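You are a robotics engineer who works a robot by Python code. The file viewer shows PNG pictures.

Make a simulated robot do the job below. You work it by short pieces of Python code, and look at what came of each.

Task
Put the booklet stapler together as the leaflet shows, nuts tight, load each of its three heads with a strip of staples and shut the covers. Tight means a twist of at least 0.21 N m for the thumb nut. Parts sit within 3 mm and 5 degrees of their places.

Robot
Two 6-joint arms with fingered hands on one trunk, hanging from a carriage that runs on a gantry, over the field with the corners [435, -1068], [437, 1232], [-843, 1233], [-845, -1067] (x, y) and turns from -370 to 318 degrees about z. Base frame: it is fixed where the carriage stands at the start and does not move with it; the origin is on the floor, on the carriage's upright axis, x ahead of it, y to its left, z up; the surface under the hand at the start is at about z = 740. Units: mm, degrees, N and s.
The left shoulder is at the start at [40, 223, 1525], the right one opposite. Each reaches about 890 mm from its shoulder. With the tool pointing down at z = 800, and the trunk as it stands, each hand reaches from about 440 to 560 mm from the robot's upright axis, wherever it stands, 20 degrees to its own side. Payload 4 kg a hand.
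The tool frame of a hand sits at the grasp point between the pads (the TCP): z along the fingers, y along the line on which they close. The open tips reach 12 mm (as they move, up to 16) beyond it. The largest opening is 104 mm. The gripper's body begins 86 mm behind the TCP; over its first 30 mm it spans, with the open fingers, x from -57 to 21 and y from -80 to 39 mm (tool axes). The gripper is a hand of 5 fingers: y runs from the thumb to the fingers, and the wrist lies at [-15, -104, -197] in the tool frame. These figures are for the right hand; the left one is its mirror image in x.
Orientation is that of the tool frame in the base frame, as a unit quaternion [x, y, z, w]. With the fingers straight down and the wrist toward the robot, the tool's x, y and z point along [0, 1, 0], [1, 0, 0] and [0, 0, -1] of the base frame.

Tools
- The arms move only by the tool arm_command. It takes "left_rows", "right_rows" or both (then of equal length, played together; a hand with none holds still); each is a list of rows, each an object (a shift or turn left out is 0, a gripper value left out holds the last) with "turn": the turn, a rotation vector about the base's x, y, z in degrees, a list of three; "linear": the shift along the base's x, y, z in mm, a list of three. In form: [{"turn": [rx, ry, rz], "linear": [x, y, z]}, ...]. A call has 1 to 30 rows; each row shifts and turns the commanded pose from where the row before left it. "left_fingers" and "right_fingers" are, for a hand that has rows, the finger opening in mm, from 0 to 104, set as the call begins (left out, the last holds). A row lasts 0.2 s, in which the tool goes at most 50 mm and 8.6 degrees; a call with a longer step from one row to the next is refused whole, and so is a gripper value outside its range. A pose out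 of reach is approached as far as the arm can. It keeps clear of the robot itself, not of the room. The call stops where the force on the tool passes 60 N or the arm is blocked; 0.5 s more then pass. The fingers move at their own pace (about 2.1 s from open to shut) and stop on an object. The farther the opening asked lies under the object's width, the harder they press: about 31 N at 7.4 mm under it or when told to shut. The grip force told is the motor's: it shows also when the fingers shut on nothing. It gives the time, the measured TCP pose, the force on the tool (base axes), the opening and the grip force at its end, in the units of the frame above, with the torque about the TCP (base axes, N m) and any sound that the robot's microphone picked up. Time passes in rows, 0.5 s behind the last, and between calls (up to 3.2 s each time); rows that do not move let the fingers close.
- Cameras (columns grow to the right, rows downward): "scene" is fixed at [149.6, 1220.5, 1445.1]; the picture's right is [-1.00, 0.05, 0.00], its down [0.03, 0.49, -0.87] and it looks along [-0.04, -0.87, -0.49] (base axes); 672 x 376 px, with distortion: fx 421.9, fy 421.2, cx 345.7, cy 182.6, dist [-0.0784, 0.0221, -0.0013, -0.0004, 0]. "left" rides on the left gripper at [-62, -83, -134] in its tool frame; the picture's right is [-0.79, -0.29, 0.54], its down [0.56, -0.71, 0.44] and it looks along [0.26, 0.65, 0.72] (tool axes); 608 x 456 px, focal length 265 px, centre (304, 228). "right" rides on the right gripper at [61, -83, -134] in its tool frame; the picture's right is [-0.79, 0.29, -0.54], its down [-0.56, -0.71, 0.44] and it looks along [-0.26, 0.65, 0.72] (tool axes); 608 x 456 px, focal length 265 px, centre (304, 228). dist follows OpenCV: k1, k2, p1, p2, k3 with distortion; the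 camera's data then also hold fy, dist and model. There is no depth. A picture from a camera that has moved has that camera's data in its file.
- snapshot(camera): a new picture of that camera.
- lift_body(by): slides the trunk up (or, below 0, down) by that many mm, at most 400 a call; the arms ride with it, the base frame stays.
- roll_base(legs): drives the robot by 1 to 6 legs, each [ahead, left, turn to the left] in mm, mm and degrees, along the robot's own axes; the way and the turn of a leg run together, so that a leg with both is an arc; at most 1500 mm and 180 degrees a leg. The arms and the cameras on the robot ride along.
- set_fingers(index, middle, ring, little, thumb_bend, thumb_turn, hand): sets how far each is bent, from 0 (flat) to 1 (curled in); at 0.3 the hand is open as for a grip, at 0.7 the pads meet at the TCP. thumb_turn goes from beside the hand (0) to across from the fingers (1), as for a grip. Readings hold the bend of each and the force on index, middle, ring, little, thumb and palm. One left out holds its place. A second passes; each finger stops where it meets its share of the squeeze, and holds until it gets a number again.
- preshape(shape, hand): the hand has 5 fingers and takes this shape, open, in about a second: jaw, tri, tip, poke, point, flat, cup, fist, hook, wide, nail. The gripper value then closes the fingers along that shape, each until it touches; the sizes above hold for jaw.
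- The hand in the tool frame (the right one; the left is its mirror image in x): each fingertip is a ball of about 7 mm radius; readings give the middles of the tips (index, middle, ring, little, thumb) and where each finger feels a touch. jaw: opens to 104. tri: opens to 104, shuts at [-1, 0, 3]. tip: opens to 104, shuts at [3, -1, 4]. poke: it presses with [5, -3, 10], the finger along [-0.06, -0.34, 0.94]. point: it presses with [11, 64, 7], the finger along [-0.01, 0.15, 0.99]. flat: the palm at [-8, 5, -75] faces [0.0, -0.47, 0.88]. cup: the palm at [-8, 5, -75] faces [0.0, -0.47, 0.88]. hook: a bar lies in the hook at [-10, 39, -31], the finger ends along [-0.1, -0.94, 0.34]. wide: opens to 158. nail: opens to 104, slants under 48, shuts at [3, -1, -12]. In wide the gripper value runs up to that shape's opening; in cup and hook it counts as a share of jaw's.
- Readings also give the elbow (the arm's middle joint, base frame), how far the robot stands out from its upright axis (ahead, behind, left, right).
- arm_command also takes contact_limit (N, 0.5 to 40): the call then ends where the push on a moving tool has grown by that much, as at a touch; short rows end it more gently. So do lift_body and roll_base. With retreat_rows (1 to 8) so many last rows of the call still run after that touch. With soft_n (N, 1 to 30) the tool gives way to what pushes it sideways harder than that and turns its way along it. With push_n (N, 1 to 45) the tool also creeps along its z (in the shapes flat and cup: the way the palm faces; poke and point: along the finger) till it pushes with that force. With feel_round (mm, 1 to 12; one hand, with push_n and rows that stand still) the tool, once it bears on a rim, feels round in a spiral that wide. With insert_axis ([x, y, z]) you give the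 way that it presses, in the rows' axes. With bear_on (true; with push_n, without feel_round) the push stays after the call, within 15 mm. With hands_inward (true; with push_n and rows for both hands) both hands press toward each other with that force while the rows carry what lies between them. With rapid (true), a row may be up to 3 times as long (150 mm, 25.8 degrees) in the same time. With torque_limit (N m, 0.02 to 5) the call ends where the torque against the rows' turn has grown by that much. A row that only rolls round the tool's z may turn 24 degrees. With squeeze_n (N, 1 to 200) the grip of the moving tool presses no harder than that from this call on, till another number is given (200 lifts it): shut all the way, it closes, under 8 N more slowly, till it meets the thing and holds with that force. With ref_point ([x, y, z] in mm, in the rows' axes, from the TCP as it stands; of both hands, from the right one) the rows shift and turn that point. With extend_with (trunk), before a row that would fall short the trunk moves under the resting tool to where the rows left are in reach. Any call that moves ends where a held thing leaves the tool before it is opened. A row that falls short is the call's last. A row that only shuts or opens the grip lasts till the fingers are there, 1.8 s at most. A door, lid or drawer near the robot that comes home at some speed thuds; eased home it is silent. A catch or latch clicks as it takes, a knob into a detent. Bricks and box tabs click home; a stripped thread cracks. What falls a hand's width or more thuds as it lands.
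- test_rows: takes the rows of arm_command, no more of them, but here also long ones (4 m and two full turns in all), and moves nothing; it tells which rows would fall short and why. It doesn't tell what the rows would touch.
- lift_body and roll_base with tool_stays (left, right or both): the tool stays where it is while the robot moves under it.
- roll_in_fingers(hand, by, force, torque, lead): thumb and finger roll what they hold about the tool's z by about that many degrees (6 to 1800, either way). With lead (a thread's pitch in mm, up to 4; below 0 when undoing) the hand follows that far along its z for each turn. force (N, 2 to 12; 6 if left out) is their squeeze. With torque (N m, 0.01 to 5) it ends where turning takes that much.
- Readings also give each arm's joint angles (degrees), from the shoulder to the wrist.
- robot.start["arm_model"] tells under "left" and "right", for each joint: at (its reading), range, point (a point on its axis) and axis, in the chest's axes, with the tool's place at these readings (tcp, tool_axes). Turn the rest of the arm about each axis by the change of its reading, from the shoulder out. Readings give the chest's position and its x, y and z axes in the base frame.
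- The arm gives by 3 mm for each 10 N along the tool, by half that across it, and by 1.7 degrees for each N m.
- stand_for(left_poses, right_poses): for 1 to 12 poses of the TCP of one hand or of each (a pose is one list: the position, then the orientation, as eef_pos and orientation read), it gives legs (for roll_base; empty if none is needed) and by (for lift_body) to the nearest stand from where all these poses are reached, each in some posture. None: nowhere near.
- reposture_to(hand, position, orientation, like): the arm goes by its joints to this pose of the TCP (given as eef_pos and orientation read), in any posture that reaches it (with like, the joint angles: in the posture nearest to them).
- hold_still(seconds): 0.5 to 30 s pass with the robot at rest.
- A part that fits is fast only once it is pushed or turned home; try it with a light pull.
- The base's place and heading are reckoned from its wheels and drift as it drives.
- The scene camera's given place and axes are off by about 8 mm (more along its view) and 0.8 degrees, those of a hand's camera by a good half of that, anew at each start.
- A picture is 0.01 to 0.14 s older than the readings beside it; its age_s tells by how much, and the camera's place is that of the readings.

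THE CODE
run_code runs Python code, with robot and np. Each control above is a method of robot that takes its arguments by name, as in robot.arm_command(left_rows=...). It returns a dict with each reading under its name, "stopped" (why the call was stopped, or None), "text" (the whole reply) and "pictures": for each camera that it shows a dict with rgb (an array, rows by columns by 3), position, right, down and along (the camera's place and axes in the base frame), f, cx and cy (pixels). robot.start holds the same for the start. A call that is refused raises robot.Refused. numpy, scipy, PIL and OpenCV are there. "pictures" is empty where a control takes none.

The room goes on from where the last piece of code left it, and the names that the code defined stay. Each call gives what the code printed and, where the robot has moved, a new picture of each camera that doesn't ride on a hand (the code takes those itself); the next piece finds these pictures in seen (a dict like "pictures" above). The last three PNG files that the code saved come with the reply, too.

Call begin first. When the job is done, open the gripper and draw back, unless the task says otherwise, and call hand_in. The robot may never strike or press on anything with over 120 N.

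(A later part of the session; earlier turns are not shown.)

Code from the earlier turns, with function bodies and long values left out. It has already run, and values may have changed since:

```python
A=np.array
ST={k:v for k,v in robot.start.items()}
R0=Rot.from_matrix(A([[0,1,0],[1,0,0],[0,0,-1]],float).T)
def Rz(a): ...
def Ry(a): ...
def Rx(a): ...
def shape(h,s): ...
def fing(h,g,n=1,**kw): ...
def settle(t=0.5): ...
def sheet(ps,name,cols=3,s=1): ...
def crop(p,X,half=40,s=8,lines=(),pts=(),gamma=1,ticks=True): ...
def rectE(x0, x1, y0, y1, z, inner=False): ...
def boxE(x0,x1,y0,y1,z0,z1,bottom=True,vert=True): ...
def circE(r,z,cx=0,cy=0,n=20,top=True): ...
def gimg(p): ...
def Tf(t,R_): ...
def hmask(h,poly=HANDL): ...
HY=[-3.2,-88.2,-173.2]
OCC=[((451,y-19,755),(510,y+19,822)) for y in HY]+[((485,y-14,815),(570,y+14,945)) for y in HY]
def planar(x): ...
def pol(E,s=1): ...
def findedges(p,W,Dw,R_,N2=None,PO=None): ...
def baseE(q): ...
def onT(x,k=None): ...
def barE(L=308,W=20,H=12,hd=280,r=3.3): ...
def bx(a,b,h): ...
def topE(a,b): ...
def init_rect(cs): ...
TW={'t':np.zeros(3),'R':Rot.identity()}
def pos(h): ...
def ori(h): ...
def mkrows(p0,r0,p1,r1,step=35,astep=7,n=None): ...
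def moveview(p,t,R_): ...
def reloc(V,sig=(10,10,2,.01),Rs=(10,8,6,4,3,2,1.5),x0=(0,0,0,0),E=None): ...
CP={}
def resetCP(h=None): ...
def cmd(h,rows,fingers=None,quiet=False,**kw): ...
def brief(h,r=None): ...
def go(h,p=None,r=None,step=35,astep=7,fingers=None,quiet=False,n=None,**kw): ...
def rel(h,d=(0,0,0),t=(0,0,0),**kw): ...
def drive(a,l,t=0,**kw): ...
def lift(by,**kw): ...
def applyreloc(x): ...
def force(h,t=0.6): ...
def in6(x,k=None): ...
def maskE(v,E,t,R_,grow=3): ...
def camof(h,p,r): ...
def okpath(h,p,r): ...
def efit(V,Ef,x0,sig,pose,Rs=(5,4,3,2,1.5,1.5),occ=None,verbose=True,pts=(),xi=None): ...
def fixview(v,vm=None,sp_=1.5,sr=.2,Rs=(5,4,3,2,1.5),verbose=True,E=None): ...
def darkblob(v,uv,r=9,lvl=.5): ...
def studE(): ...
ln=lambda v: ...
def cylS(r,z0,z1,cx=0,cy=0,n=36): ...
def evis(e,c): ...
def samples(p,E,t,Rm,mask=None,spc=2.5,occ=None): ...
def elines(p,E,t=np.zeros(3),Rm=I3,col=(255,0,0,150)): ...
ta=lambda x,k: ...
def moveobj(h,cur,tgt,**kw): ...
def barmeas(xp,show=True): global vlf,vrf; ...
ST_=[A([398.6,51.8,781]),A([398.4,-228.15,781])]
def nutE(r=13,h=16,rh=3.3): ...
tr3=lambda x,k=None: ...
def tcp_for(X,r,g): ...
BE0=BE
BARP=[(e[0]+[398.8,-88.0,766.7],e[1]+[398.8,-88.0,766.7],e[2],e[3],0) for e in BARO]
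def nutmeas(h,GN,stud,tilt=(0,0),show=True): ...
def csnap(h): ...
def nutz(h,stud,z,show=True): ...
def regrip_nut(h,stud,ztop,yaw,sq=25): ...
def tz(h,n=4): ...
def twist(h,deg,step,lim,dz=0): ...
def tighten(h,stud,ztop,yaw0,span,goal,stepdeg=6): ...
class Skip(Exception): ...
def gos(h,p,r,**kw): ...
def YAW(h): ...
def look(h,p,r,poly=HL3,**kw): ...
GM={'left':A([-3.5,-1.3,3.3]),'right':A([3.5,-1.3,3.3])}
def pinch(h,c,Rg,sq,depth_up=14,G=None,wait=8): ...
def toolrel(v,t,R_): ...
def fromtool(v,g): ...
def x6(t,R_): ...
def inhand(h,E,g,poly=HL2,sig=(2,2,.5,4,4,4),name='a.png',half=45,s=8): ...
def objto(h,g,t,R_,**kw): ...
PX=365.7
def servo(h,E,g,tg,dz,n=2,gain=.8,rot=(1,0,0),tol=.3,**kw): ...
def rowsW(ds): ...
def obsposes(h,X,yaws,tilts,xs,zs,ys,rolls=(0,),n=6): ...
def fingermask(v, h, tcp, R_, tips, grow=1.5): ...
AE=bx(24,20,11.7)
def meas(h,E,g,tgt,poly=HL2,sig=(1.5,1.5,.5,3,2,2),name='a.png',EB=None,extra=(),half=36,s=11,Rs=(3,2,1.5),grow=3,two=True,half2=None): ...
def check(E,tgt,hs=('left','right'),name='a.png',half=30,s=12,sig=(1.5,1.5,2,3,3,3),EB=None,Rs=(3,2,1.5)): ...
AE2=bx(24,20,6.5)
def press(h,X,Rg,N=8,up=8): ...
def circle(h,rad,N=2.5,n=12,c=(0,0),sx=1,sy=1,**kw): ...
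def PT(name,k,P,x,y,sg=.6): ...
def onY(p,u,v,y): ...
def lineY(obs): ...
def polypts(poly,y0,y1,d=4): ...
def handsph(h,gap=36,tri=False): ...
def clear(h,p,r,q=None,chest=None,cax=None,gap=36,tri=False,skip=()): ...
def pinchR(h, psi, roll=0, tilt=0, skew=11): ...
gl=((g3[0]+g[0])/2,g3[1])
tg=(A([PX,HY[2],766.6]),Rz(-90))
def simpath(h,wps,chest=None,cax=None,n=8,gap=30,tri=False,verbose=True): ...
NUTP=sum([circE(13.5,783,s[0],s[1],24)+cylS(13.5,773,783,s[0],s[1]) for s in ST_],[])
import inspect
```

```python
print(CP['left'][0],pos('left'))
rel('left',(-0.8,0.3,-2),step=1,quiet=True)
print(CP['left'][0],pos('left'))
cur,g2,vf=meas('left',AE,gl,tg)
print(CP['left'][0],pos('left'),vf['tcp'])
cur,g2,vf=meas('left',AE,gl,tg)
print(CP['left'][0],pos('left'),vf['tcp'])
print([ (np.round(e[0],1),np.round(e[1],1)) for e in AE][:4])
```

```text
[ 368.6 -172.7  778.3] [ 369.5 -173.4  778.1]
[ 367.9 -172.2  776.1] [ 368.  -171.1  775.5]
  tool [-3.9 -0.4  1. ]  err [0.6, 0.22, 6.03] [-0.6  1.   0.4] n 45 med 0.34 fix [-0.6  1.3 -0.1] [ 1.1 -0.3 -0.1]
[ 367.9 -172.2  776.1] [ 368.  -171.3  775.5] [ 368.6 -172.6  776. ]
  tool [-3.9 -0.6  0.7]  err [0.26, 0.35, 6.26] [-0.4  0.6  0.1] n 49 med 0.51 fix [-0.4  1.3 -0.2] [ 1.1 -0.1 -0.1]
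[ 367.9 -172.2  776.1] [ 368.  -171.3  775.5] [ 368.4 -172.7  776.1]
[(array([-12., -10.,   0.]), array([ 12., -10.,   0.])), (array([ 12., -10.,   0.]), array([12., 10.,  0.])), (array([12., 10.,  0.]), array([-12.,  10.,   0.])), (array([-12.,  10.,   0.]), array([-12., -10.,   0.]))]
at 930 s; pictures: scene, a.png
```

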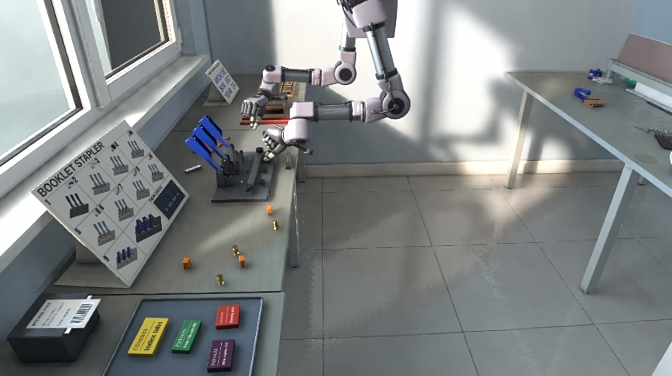

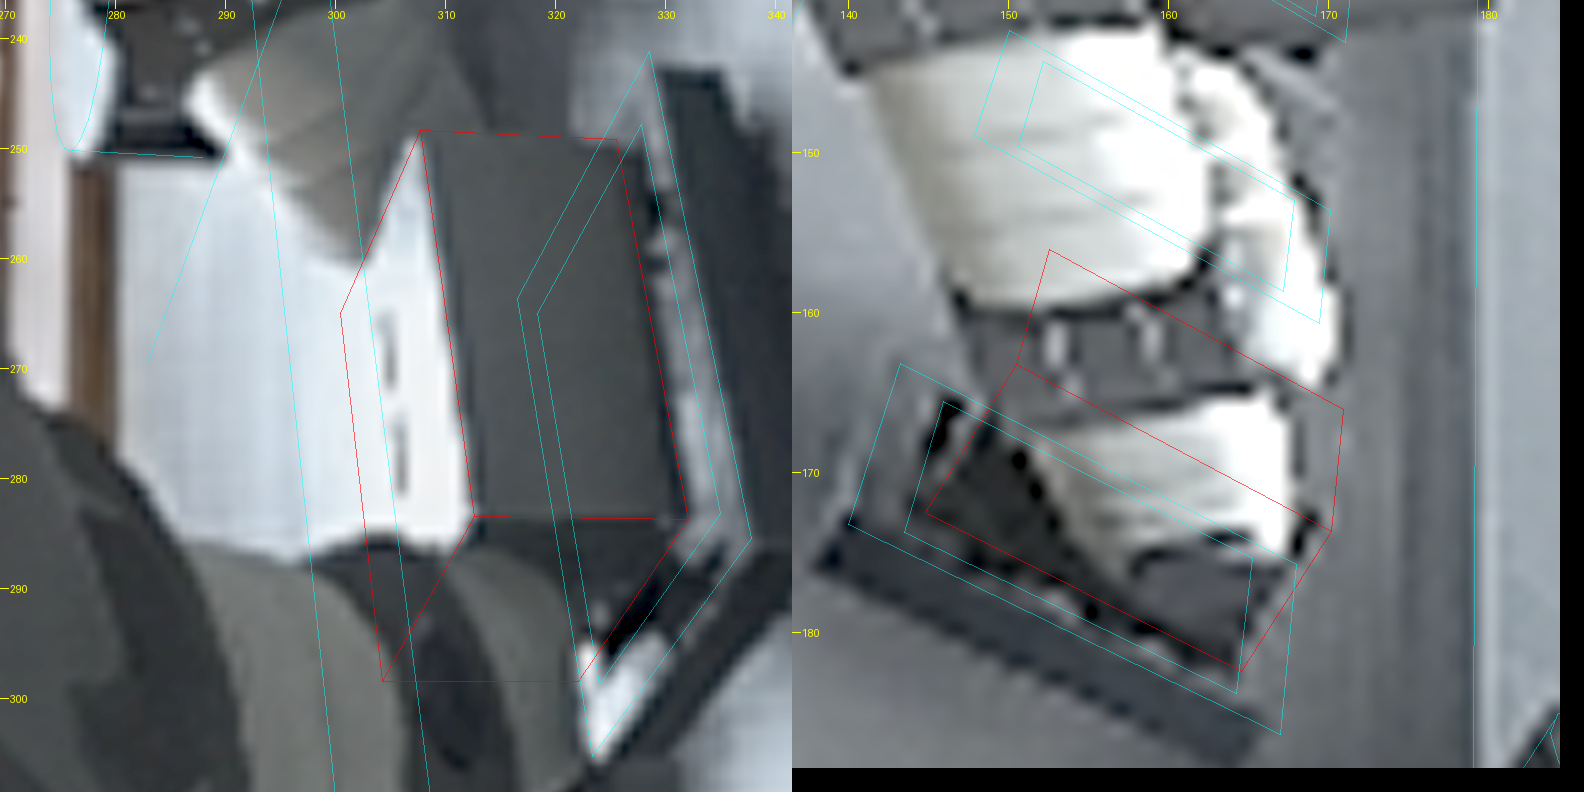

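```python
print(force('left'))
r=rel('left',(-0.2,-0.1,-5),step=1,contact_limit=3)
print(force('left'))
cur,g2,vf=meas('left',AE,gl,tg)
```

```text
(array([-0.3, -1.1, -0.5]), array([ 0., -0.,  0.]))
l p=[ 366.7 -172.4  773.5] ZYX=[-83.8  -9.3  41.4] F=[-0.1  0.2  0.9] T=[0.02, -0.04, 0.02] gap=20.0 gf=8.9 ff=[8.3, 0.0, 0.0, 0.0, 9.7, 0.0] STOP:stopped in row 4 (left hand): the force on the tool changed by as much as was asked; the commanded pose now lies on the row's line, as far along as th
(array([-0.4,  1.4,  0.2]), array([ 0., -0.,  0.]))
  tool [-3.7 -1.   0.6]  err [0.06, 0.65, 4.61] [ 0.6  0.3 -0. ] n 45 med 0.21 fix [-0.4  0.5 -0.2] [-0.2 -2.1  0.9]
at 933 s; pictures: scene, a.png
```

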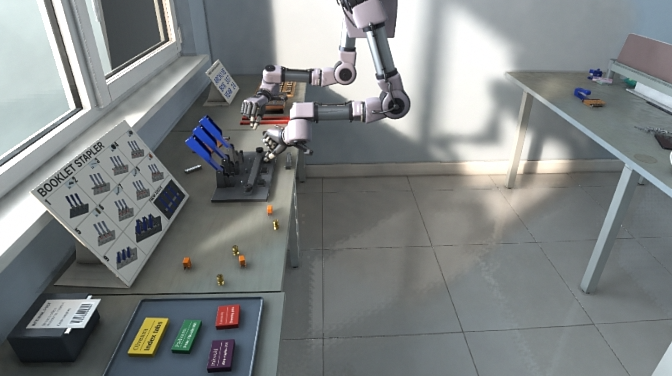

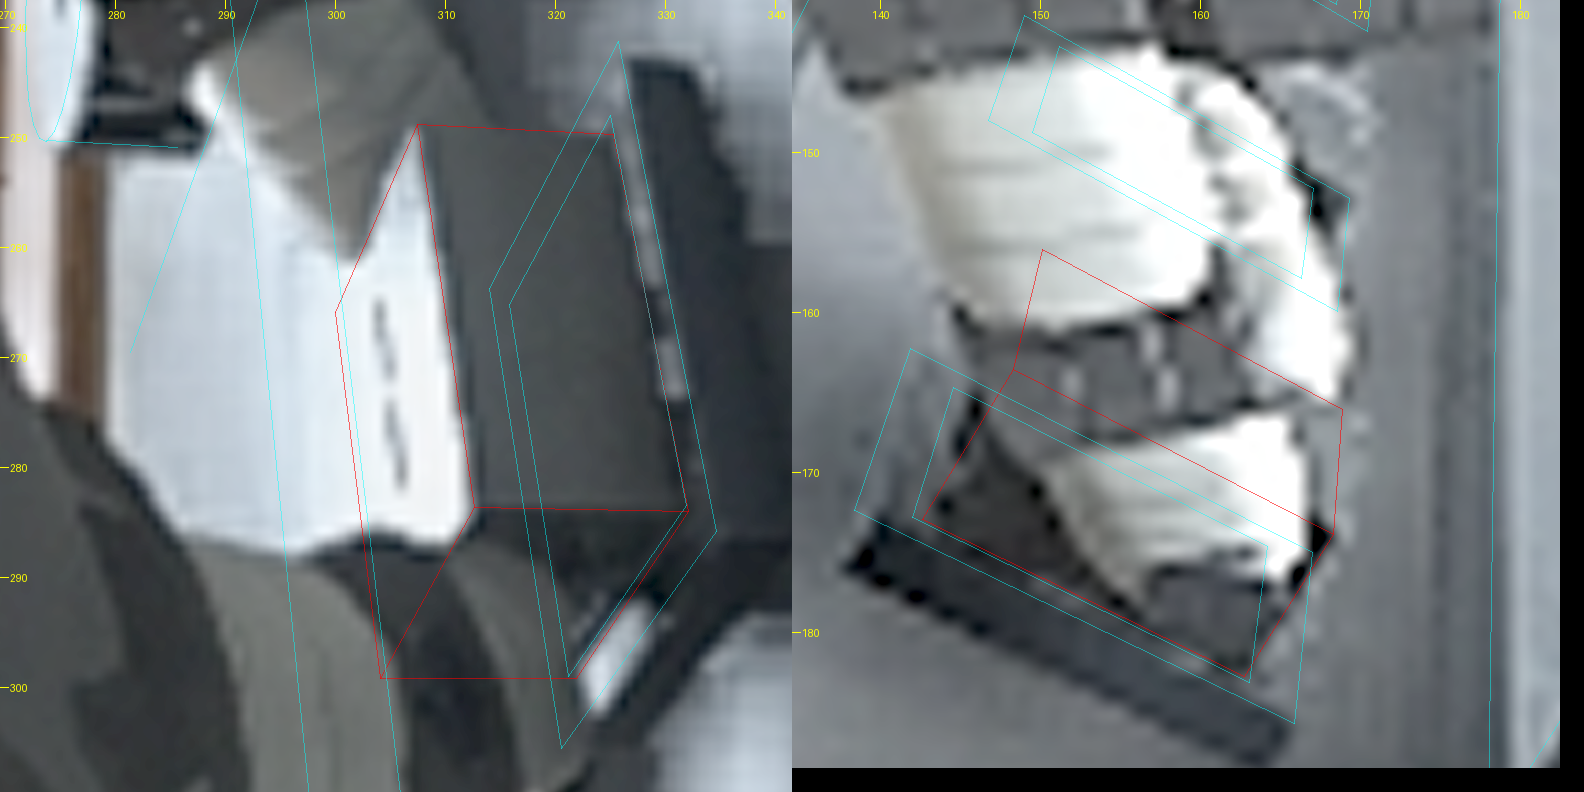

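```python
def mforce(h,t=1.0):
    r=settle(t); return np.round(A(r.get(h+'_mean force',r[h+'_force'])),2)
r=settle(1.0);print(r['text'][:900])
r=rel('left',(0,0.2,-3),step=.7,contact_limit=4)
print(mforce('left'))
cur,g2,vf=meas('left',AE,gl,tg)
```

```text
clock: 933.6
left_eef_pos: [365.0, -173.8, 774.2]
left_orientation: [0.929, 0.078, 0.356, 0.057]
left_force: [0.0, 1.5, 1.1]
left_mean force: [-0.16, 1.45, 0.89]
left_ft_torque: [0.0, -0.03, 0.03]
left_finger_gap: 20.1
left_gripper_force: 9.5
left_shape: tip
left_bend: [0.63, 1.0, 1.0, 1.0, 0.63, 1.0]
left_finger forces: [8.3, 0.0, 0.0, 0.0, 9.7, 0.0]
left_fingertips: [[-7.3, 16.6, 3.9], [10.1, -2.9, -58.4], [27.3, -4.0, -65.7], [43.0, -7.5, -69.9], [-0.3, -16.8, 3.0]]
left_touch: [[-6.1, 11.3, 4.5], -, -, -, [-1.0, -12.6, 2.9]]
left_joint angles: [-24.4, 3.5, 0.0, 113.1, 55.3, -51.3, -113.9]
left_elbow: [-72.8, -91.4, 1000.0]
right_eef_pos: [440.0, -374.3, 814.6]
right_orientation: [0.181, 0.937, 0.293, 0.058]
right_force: [-0.2, 0.2, -0.1]
right_mean force: [0.26, 0.1, 0.17]
right_ft_torque: [-0.02, -0.04, 0.03]
right_finger_gap: 19.9
right_gripper_force: 0.1
right_shape: tip
right_ben
l p=[ 366.6 -172.7  773.3] ZYX=[-83.8  -9.3  41.4] F=[0.8 2.7 1.7] T=[0.02, -0.01, 0.08] gap=20.0 gf=8.7 ff=[7.9, 0.0, 0.0, 0.0, 10.1, 0.1] STOP:stopped in row 5 (left hand): the force on the tool changed by as much as was asked; the commanded pose now lies on the row's line, as far along as th
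[-0.2  2.1  1.6]
  tool [-3.4 -1.   0.9]  err [0.37, 0.39, 4.42] [-0.5  0.3 -0.1] n 47 med 0.18 fix [-0.5  0.5 -0.2] [ 0.1 -1.7  0.7]
at 937 s; pictures: scene, a.png
```

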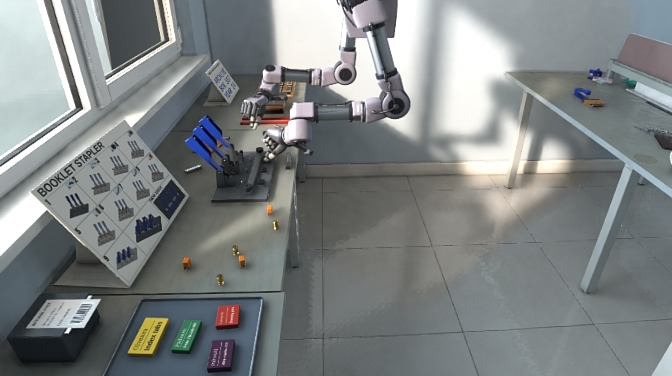

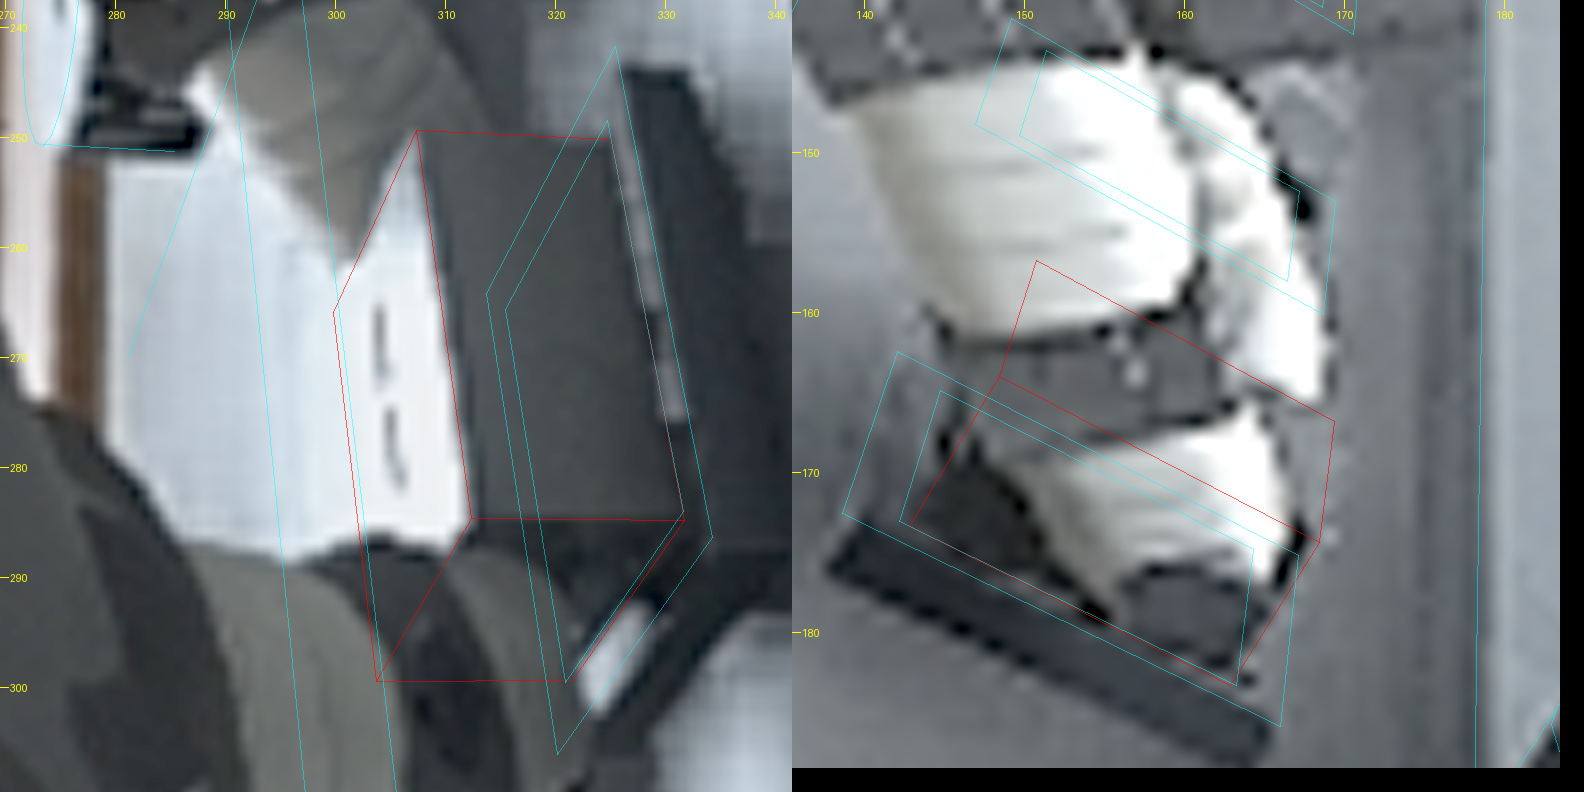

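```python
r=rel('left',(0,0.8,0),step=.5,quiet=True);print(mforce('left'))
r=rel('left',(0,0,-3),step=.7,contact_limit=4)
print(mforce('left'))
cur,g2,vf=meas('left',AE,gl,tg)
```

```text
[-1.3  0.3  0.6]
l p=[ 366.5 -172.1  773.1] ZYX=[-84.   -9.4  41.6] F=[-1.2 -0.3  1.4] T=[-0.01, 0.01, -0.03] gap=20.6 gf=9.1 ff=[9.4, 0.0, 0.0, 0.0, 9.3, 0.1] STOP:stopped in row 5 (left hand): the force on the tool changed by as much as was asked; the commanded pose now lies on the row's line, as far along as th
[-0.4 -0.   1.7]
  tool [-3.3 -0.6  0.6]  err [0.08, 0.67, 4.42] [-0.5 -0.8 -0.3] n 45 med 0.22 fix [-0.5  0.5 -0.1] [ 0.1 -1.8  0.7]
at 941 s; pictures: scene, a.png
```

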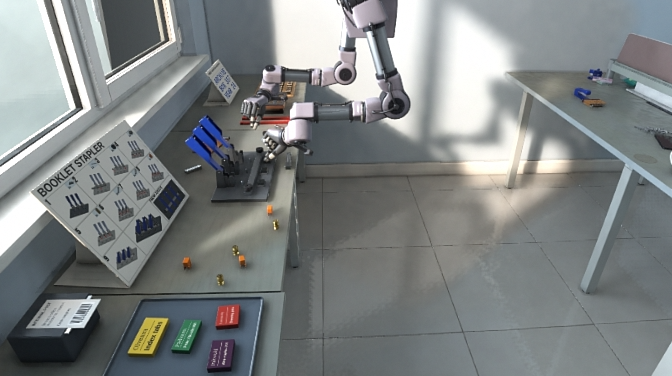

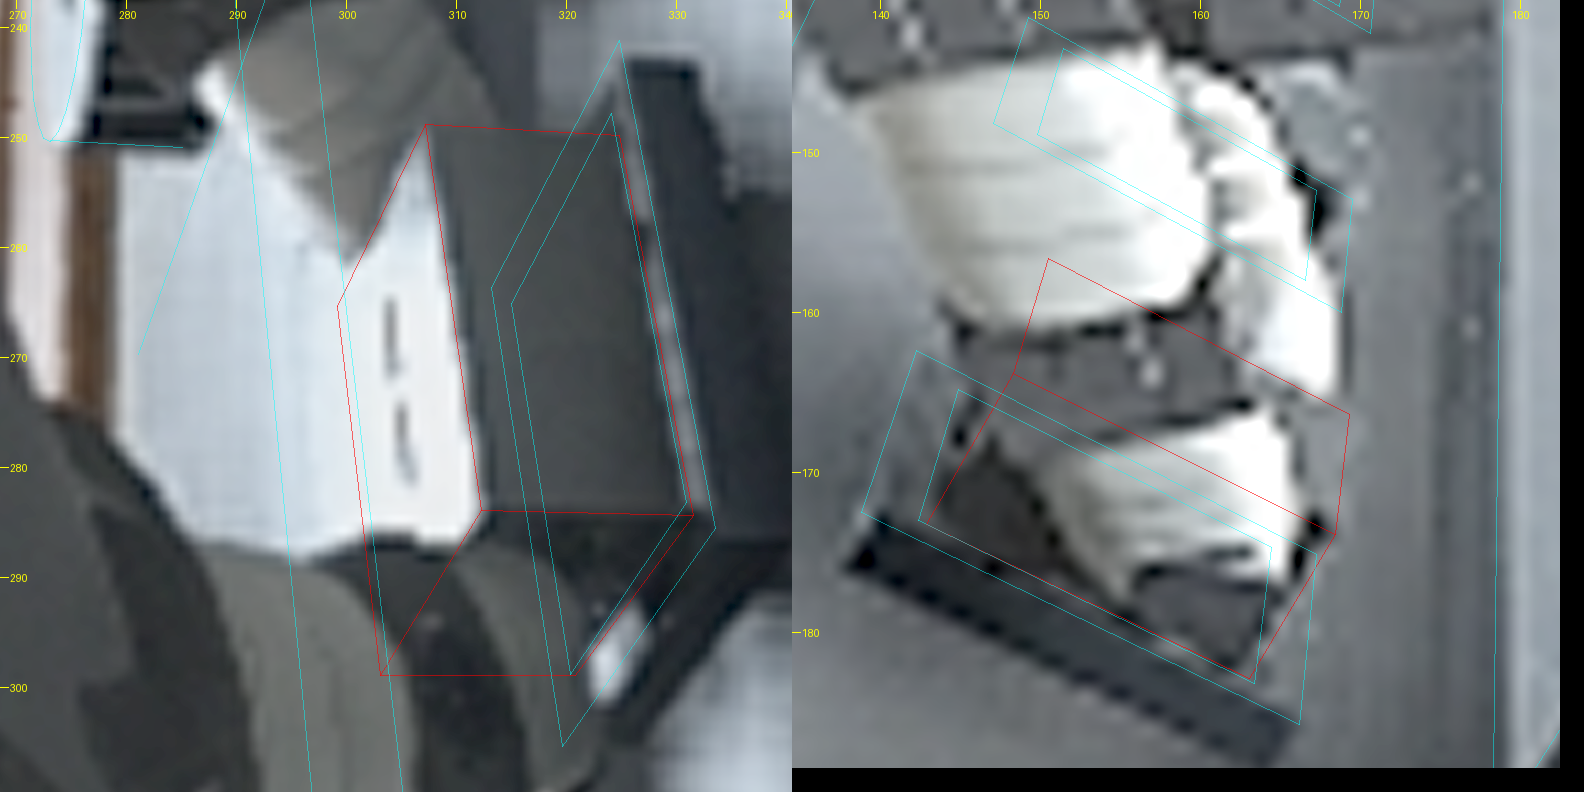

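```python
r=circle('left',1.0,N=2.5,c=(0,-0.4),insert_axis=[0,0,-1])
print(mforce('left'))
cur,g2,vf=meas('left',AE,gl,tg)
```

```text
l p=[ 367.6 -171.5  770.5] ZYX=[-84.   -9.4  41.6] F=[-0.1  1.9  2.8] T=[0.0, 0.02, 0.04] gap=20.6 gf=8.7 ff=[8.4, 0.0, 0.1, 0.1, 10.0, 0.1]
[-0.2  2.   2.5]
  tool [-2.7 -0.1  1.1]  err [1.11, 0.15, 1.19] [ 0.2 -1.   0.2] n 36 med 0.12 fix [-0.5  1.   0.1] [ 0.3 -1.5  0.7]
at 946 s; pictures: scene, a.png
```

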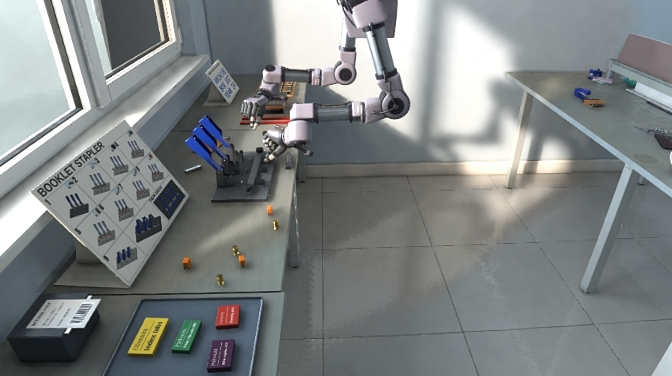

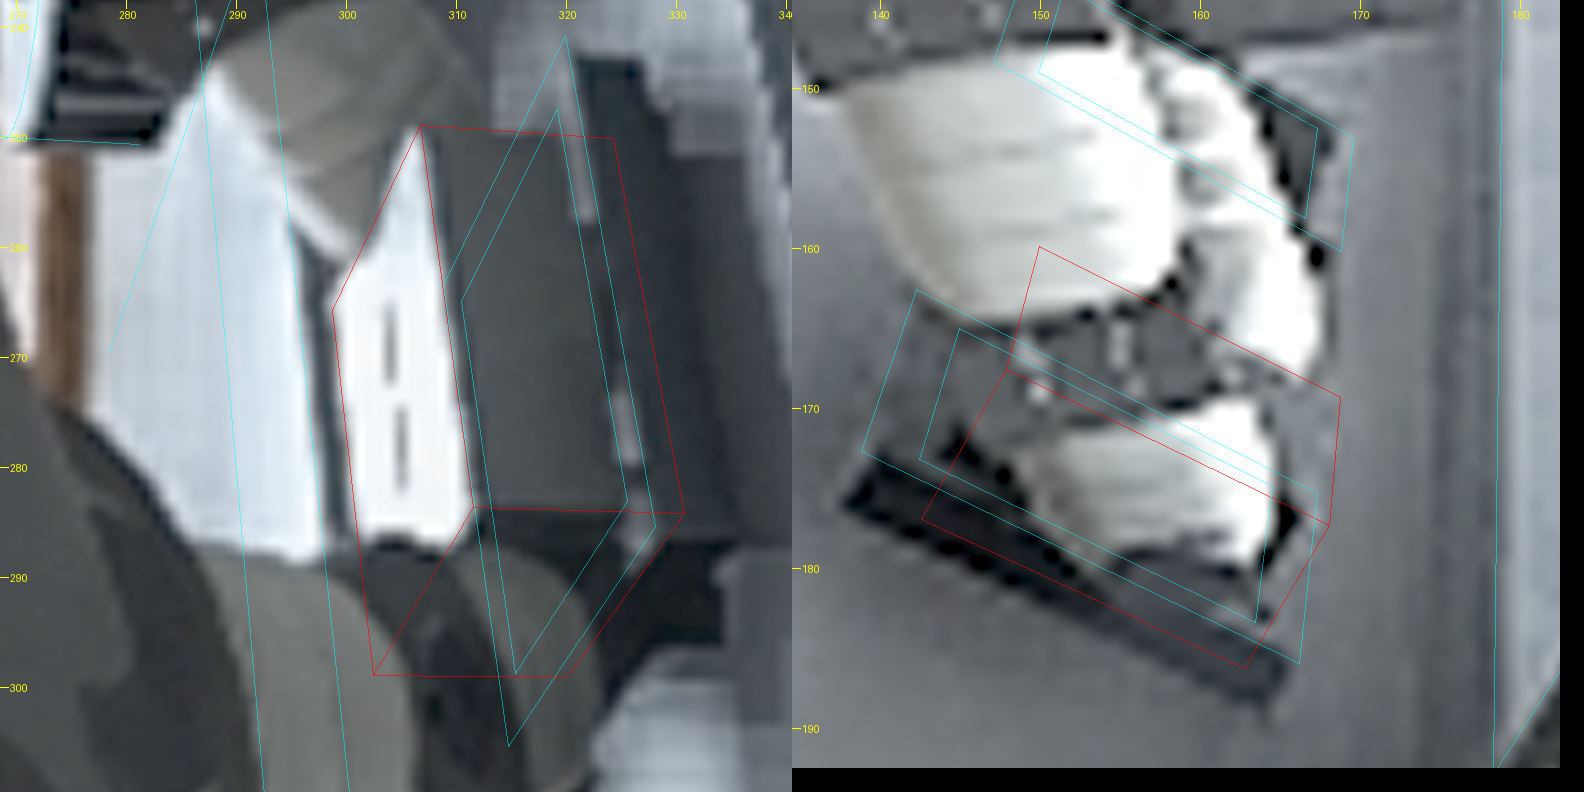

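```python
rel('left',(0,0.3,0.3),quiet=True)
fing('left',36,6,quiet=True)
rel('left',(0,0,14),step=4)
t,R_=check(AE2,tg)
```

```text
l p=[ 367.2 -171.2  782.4] ZYX=[-83.9  -9.2  41.4] F=[ 1.2 -0.7  0.4] T=[-0.01, -0.04, -0.02] gap=36.9 gf=0.0 ff=[0.0, 0.1, 0.0, 0.0, 0.0, 0.1]
check err [-0.17, 0.47, 1.69] [-0.6 -0.8 -0.3] n 51 med 0.17
at 951 s; pictures: scene, a.png
```

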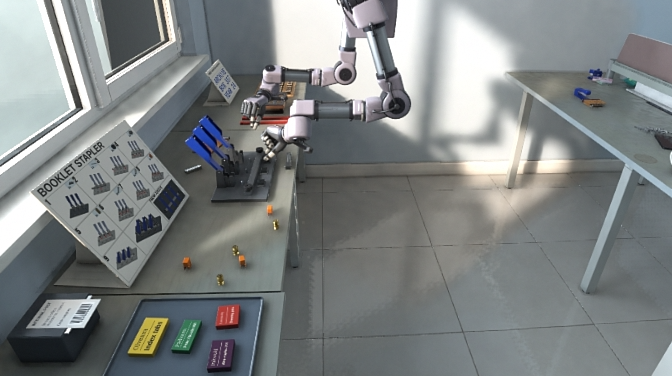

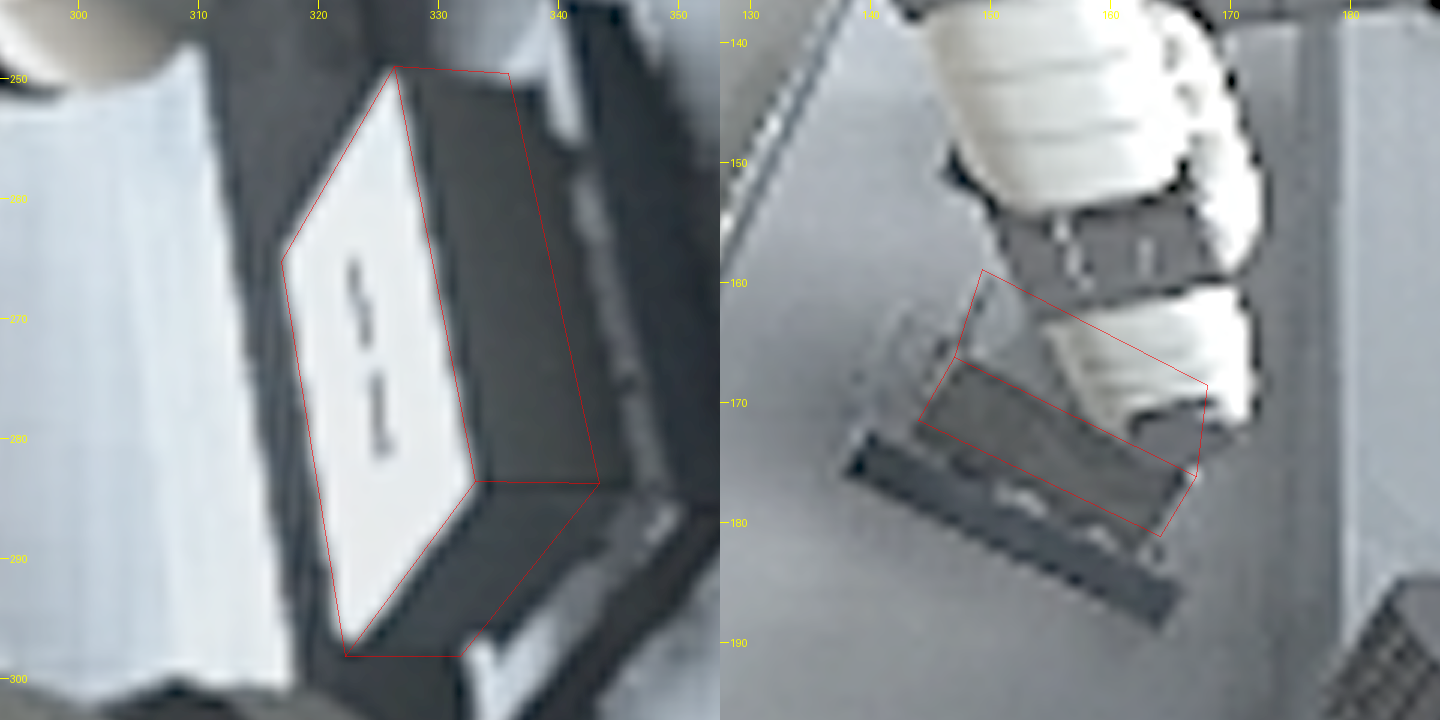

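```python
rel('left',(0,0,35),step=12,quiet=True)
shape('left','poke')
PP={'left':A([-5,-3,10.]),'right':A([5,-3,10.])}
Rk=Rz(-79)*Rx(0)*R0
X=A([365.7,-173.2,766.7])
print(Rk.apply([.06,-.34,.94]))
pk=X-Rk.apply(PP['left'])
w=simpath('left',[(pk+[0,0,40],Rk),(pk,Rk)])
print(okpath('left',pk+[0,0,40],Rk))
```

```text
[-0.   0.3 -0.9]
[ 371.2 -175.2  816.7] [ -3.1  -1.7   0.  111.4  35.  -98.5 -70.8] e 0 margin 16 q2 -2 q6 61 jump 6 clear 34.0
[ 371.2 -175.2  776.7] [ -3.4  -1.5   0.  104.4  34.8 -92.5 -74.9] e 0 margin 17 q2 -2 q6 92 jump 1 clear 10.0
(True, 'every row is in reach\nleft fingertips at the last pose, as now bent (base frame): [[364.0, -180.0, 813.0], [379.0, -171.0, 859.0], [394.0, -165.0, 868.0], [409.0, -161.0, 872.0], [359.0, -179.0, 854.0]]')
at 953 s; pictures: scene
```

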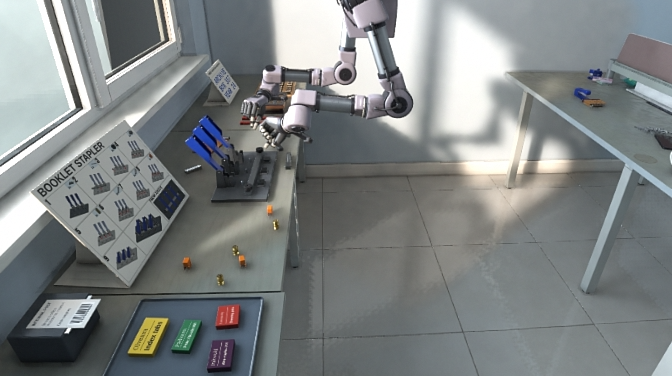

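```python
def poke(h,X,Rk,N=5,up=25,deep=4,**kw):
    tip=A(ST[h+'_fingertips'][0]);pk=A(X,float)+[0,0,7]-Rk.apply(tip)
    gos(h,pk+[0,0,up],Rk,step=20,quiet=True);go(h,pk+[0,0,5],Rk,step=5,quiet=True,contact_limit=4)
    f0=mforce(h,.5)
    r=go(h,pk-[0,0,deep],Rk,step=1,contact_limit=N,quiet=True)
    f1=mforce(h,.5);z=(pos(h)+ori(h).apply(ST[h+'_fingertips'][0]))-[0,0,7]
    print('poke',r['stopped'] is not None,'F',f1-f0,'at',z,[l for l in r['text'].split('\n') if 'sound' in l or 'click' in l])
    return r
print(ST['left_fingertips'])
r=poke('left',X,Rk,6)
rel('left',(0,0,22),step=6,quiet=True)
t,R_=check(AE2,tg)
```

```text
[[-6.3, 3.7, 3.7], [10.4, -3.4, -42.2], [25.4, -6.8, -50.8], [42.3, -9.1, -54.5], [-11.1, 1.2, -37.2]]
poke True F [-0.2 -0.5  1.5] at [ 366.8 -170.1  767.8] []
check err [-0.62, 0.81, 1.54] [-0.6  3.8  0.3] n 78 med 0.41
at 962 s; pictures: scene, a.png
```

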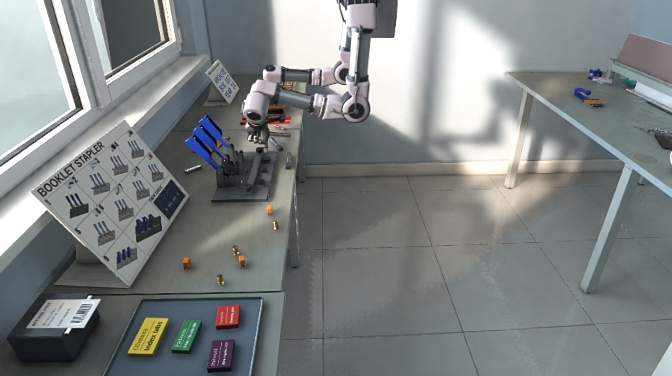

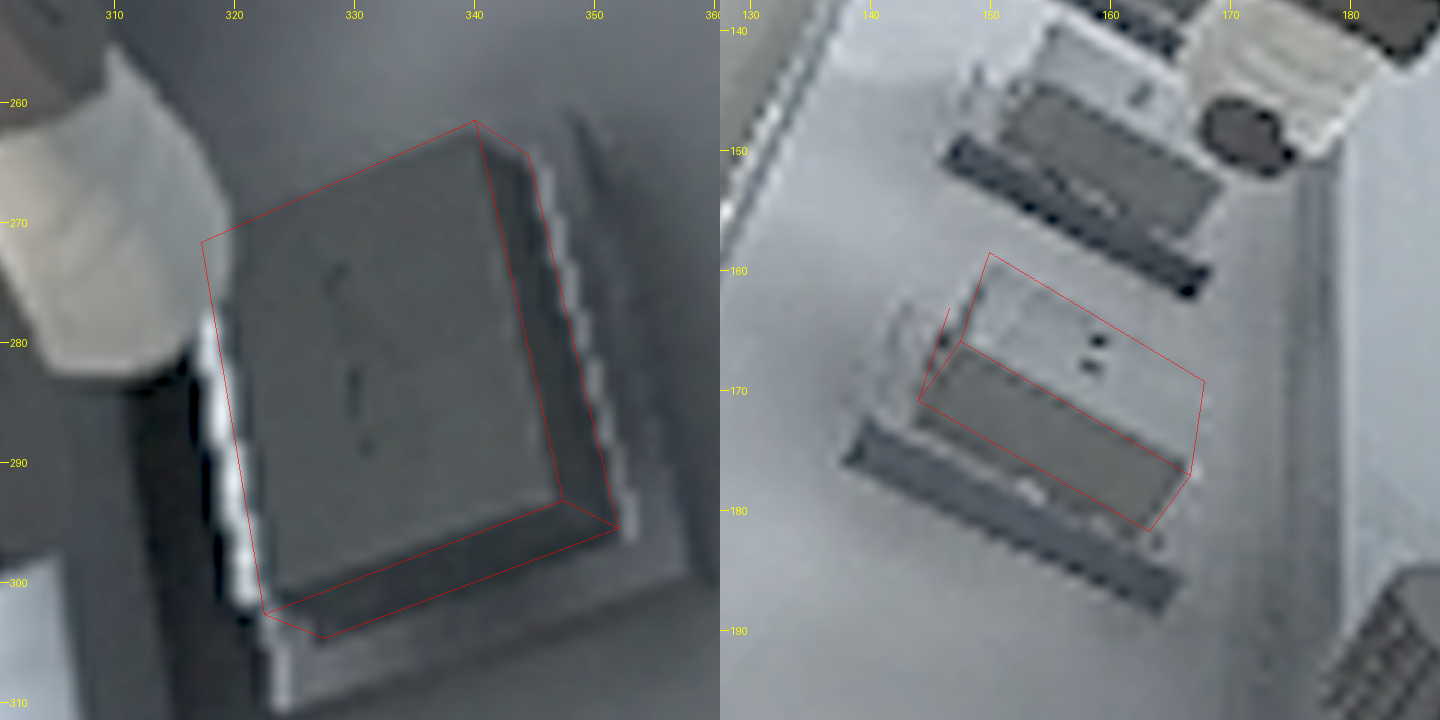

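```python
OCC.append(((355.7,-185.2,755),(375.7,-161.2,766.7)))
def driveclear(d,dz=0,n=8):
    out={}
    for h in('left','right'):
        w={}
        for s in np.linspace(0,1,n+1):
            o=A([d[0],d[1],dz])*s
            c=clear(h,CP[h][0]+o,CP[h][1],A(ST[h+'_joint angles']),A(ST['chest position'])+o,None,max(20,ST[h+'_finger_gap']))
            for k,v_ in c.items(): w[k]=min(w.get(k,999),v_[0])
        out[h]=w
    print(out); return min(min(w.values()) for w in out.values())
rel('left',(0,0,50),step=20,quiet=True)
shape('left','tip');fing('left',30,3,quiet=True)
by=ST['robot x, y, heading'][1];print(ST['robot x, y, heading'],ST['chest position'],TW['t'])
RR=Rz(68)*Ry(-35)*R0
for p in [(400,by-60,880),(380,by-100,880),(400,by-200,880)]:
    w=simpath('right',[(A(p),RR)])
print(driveclear((0,400)))
```

```text
[3.7, -333.7, -0.1] [0.3, -335.1, 1326.2] [-1.4 -0.7  0.6]
[ 400.  -393.7  880. ] [ -8.6  -0.1   0.  114.5  65.8 -75.1 -67.4] e 0 margin 20 q2 -3 q6 72 jump 3 clear 67.0
[ 380.  -433.7  880. ] [-12.3   9.9   0.  117.1  74.5 -70.4 -66.9] e 0 margin 21 q2 -2 q6 70 jump 3 clear 67.0
[ 400.  -533.7  880. ] [ -9.5  30.9   0.  108.5  96.6 -62.8 -72.6] e 0 margin 23 q2 0 q6 63 jump 5 clear 67.0
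{'left': {'covers': 86, 'forks': 89, 'leaf': 216, 'wall': 385, 'nuts': 57, 'plate': 73, 'table': 109}, 'right': {'covers': 23, 'forks': 8, 'leaf': 155, 'wall': 328, 'nuts': 25, 'plate': 38, 'table': 62}}
8
at 966 s; pictures: scene
```

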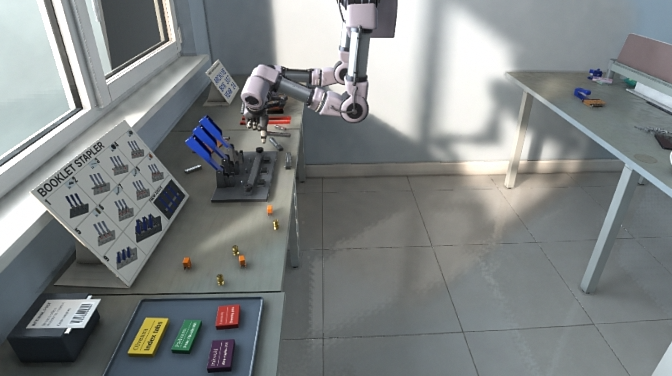

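```python
by=-335
gos('right',(410,by-60,875),RR,quiet=True)
RL=pinchR('left',-90)
gos('left',(390,by+220,850),RL,quiet=True)
assert driveclear((0,520))>25
drive(0,520)
VSP=[]
VSP.append(look('left',(395,400,825),RL))
VSP.append(look('left',(400,470,815),pinchR('left',-50)))
VSP.append(look('left',(370,340,825),pinchR('left',-110)))
sheet(VSP,'a.png',2)
```

```text
{'left': {'covers': 69, 'forks': 74, 'leaf': 201, 'wall': 366, 'nuts': 56, 'plate': 72, 'table': 110}, 'right': {'covers': 75, 'forks': 73, 'leaf': 207, 'wall': 361, 'nuts': 72, 'plate': 88, 'table': 122}}
base [1.1, 182.5, -0.2] [0.3, 186.7, 1324.6] None L [390.4 407.2 850.3] R [408.3 125.8 873.1]
at 978 s; pictures: scene, a.png
```

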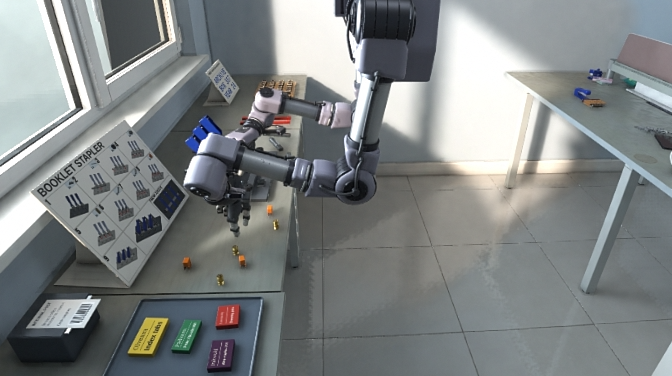

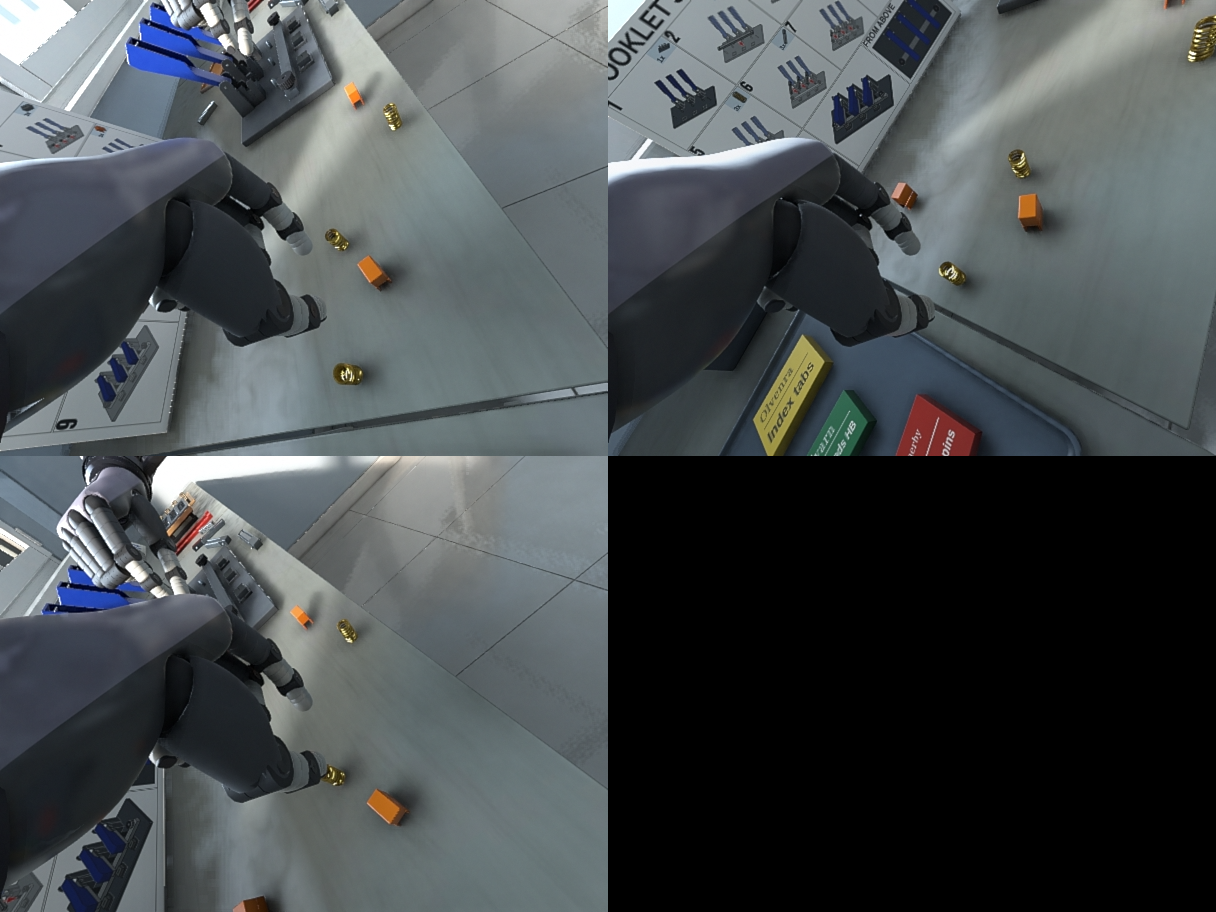

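```python
SPR={'s1':A([408.3,452.2]),'s2':A([391.2,341.1]),'s3':A([296.8,228.3])}
def sprE(r=6.5,h=24): return circE(r,0)+cylS(r,-h,0)+circE(r,-h,top=False)
ims=[]
for k,vs in (('s1',(0,1)),('s2',(0,1,2)),('s3',(0,2))):
    for i in vs:
        v=VSP[i];t=A([*SPR[k],765.])
        ims.append(crop(v,t-[0,0,12],24,8,elines(v,sprE(),t),gamma=.7))
sheet(ims,'a.png',4)
```

```text
at 978 s; pictures: a.png
```

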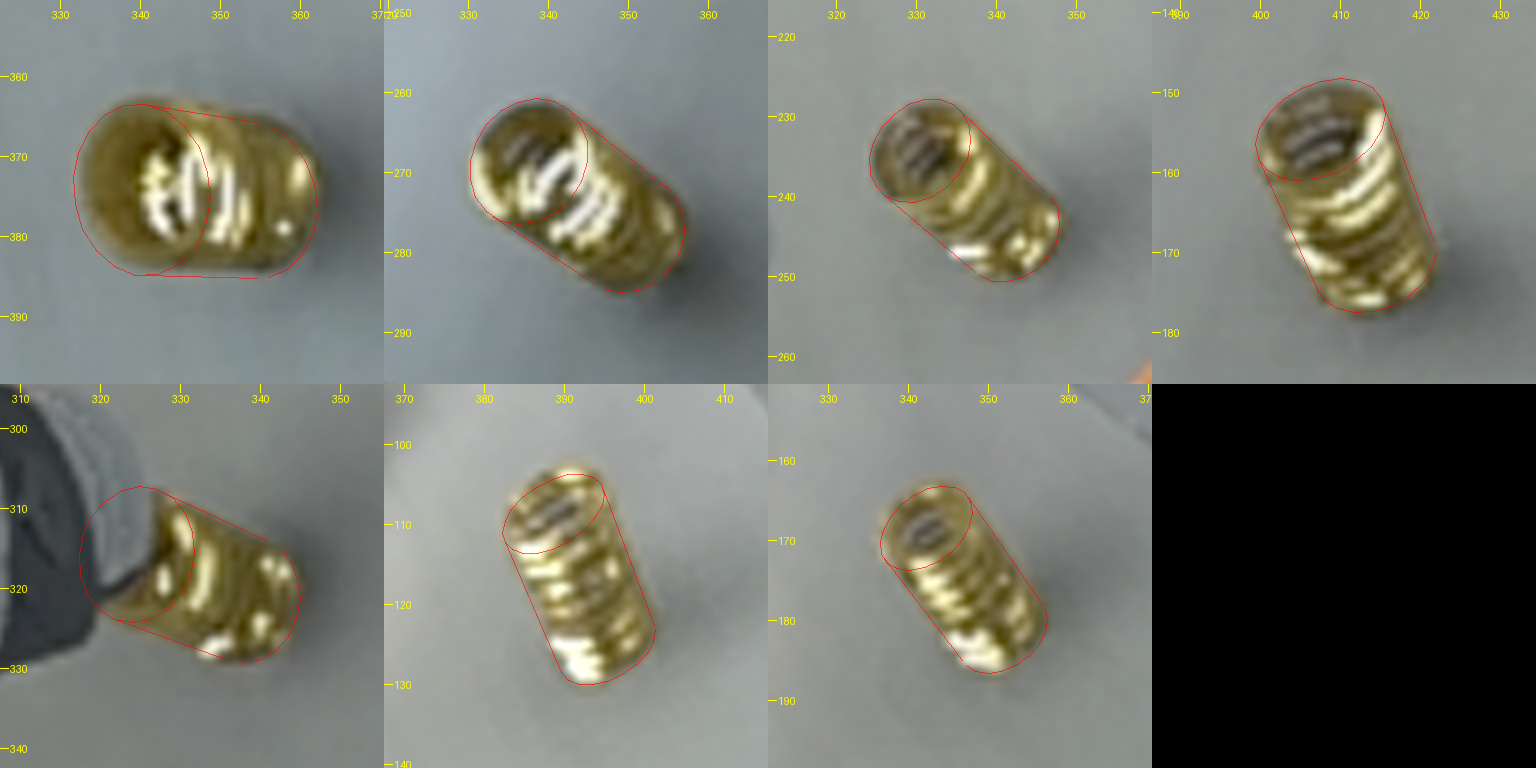

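```python
def sil(E): return [tuple(e[:4])+(0,'s') for e in E]
SE=sil(sprE(6.45,24))
def fitspr(V,xy,z=764.8,sz=.3):
    return efit(V,SE,[*xy,z],[2,2,sz],tr3,Rs=(3,2,1.5))
h='left'
c=A([*SPR['s1'],757.5])
fing(h,28,2,quiet=True)
gos(h,tcp_for(c,RL,GM[h])+[0,0,60],RL,quiet=True)
v=look(h,tcp_for(c,RL,GM[h])+[0,0,20],RL,step=15)
x=fitspr([v],SPR['s1'])
x2=fitspr([v,VSP[0],VSP[1]],SPR['s1'],sz=2)
crop(v,x-[0,0,12],45,8,elines(v,SE,x),gamma=.7).save('a.png')
```

```text
fit [408.58, 451.75, 764.78] sd [0.33, 0.32, 0.3] n 22 / 22 med 0.37
fit [408.32, 451.86, 764.49] sd [0.36, 0.2, 0.7] n 74 / 77 med 0.31
at 981 s; pictures: scene, a.png
```

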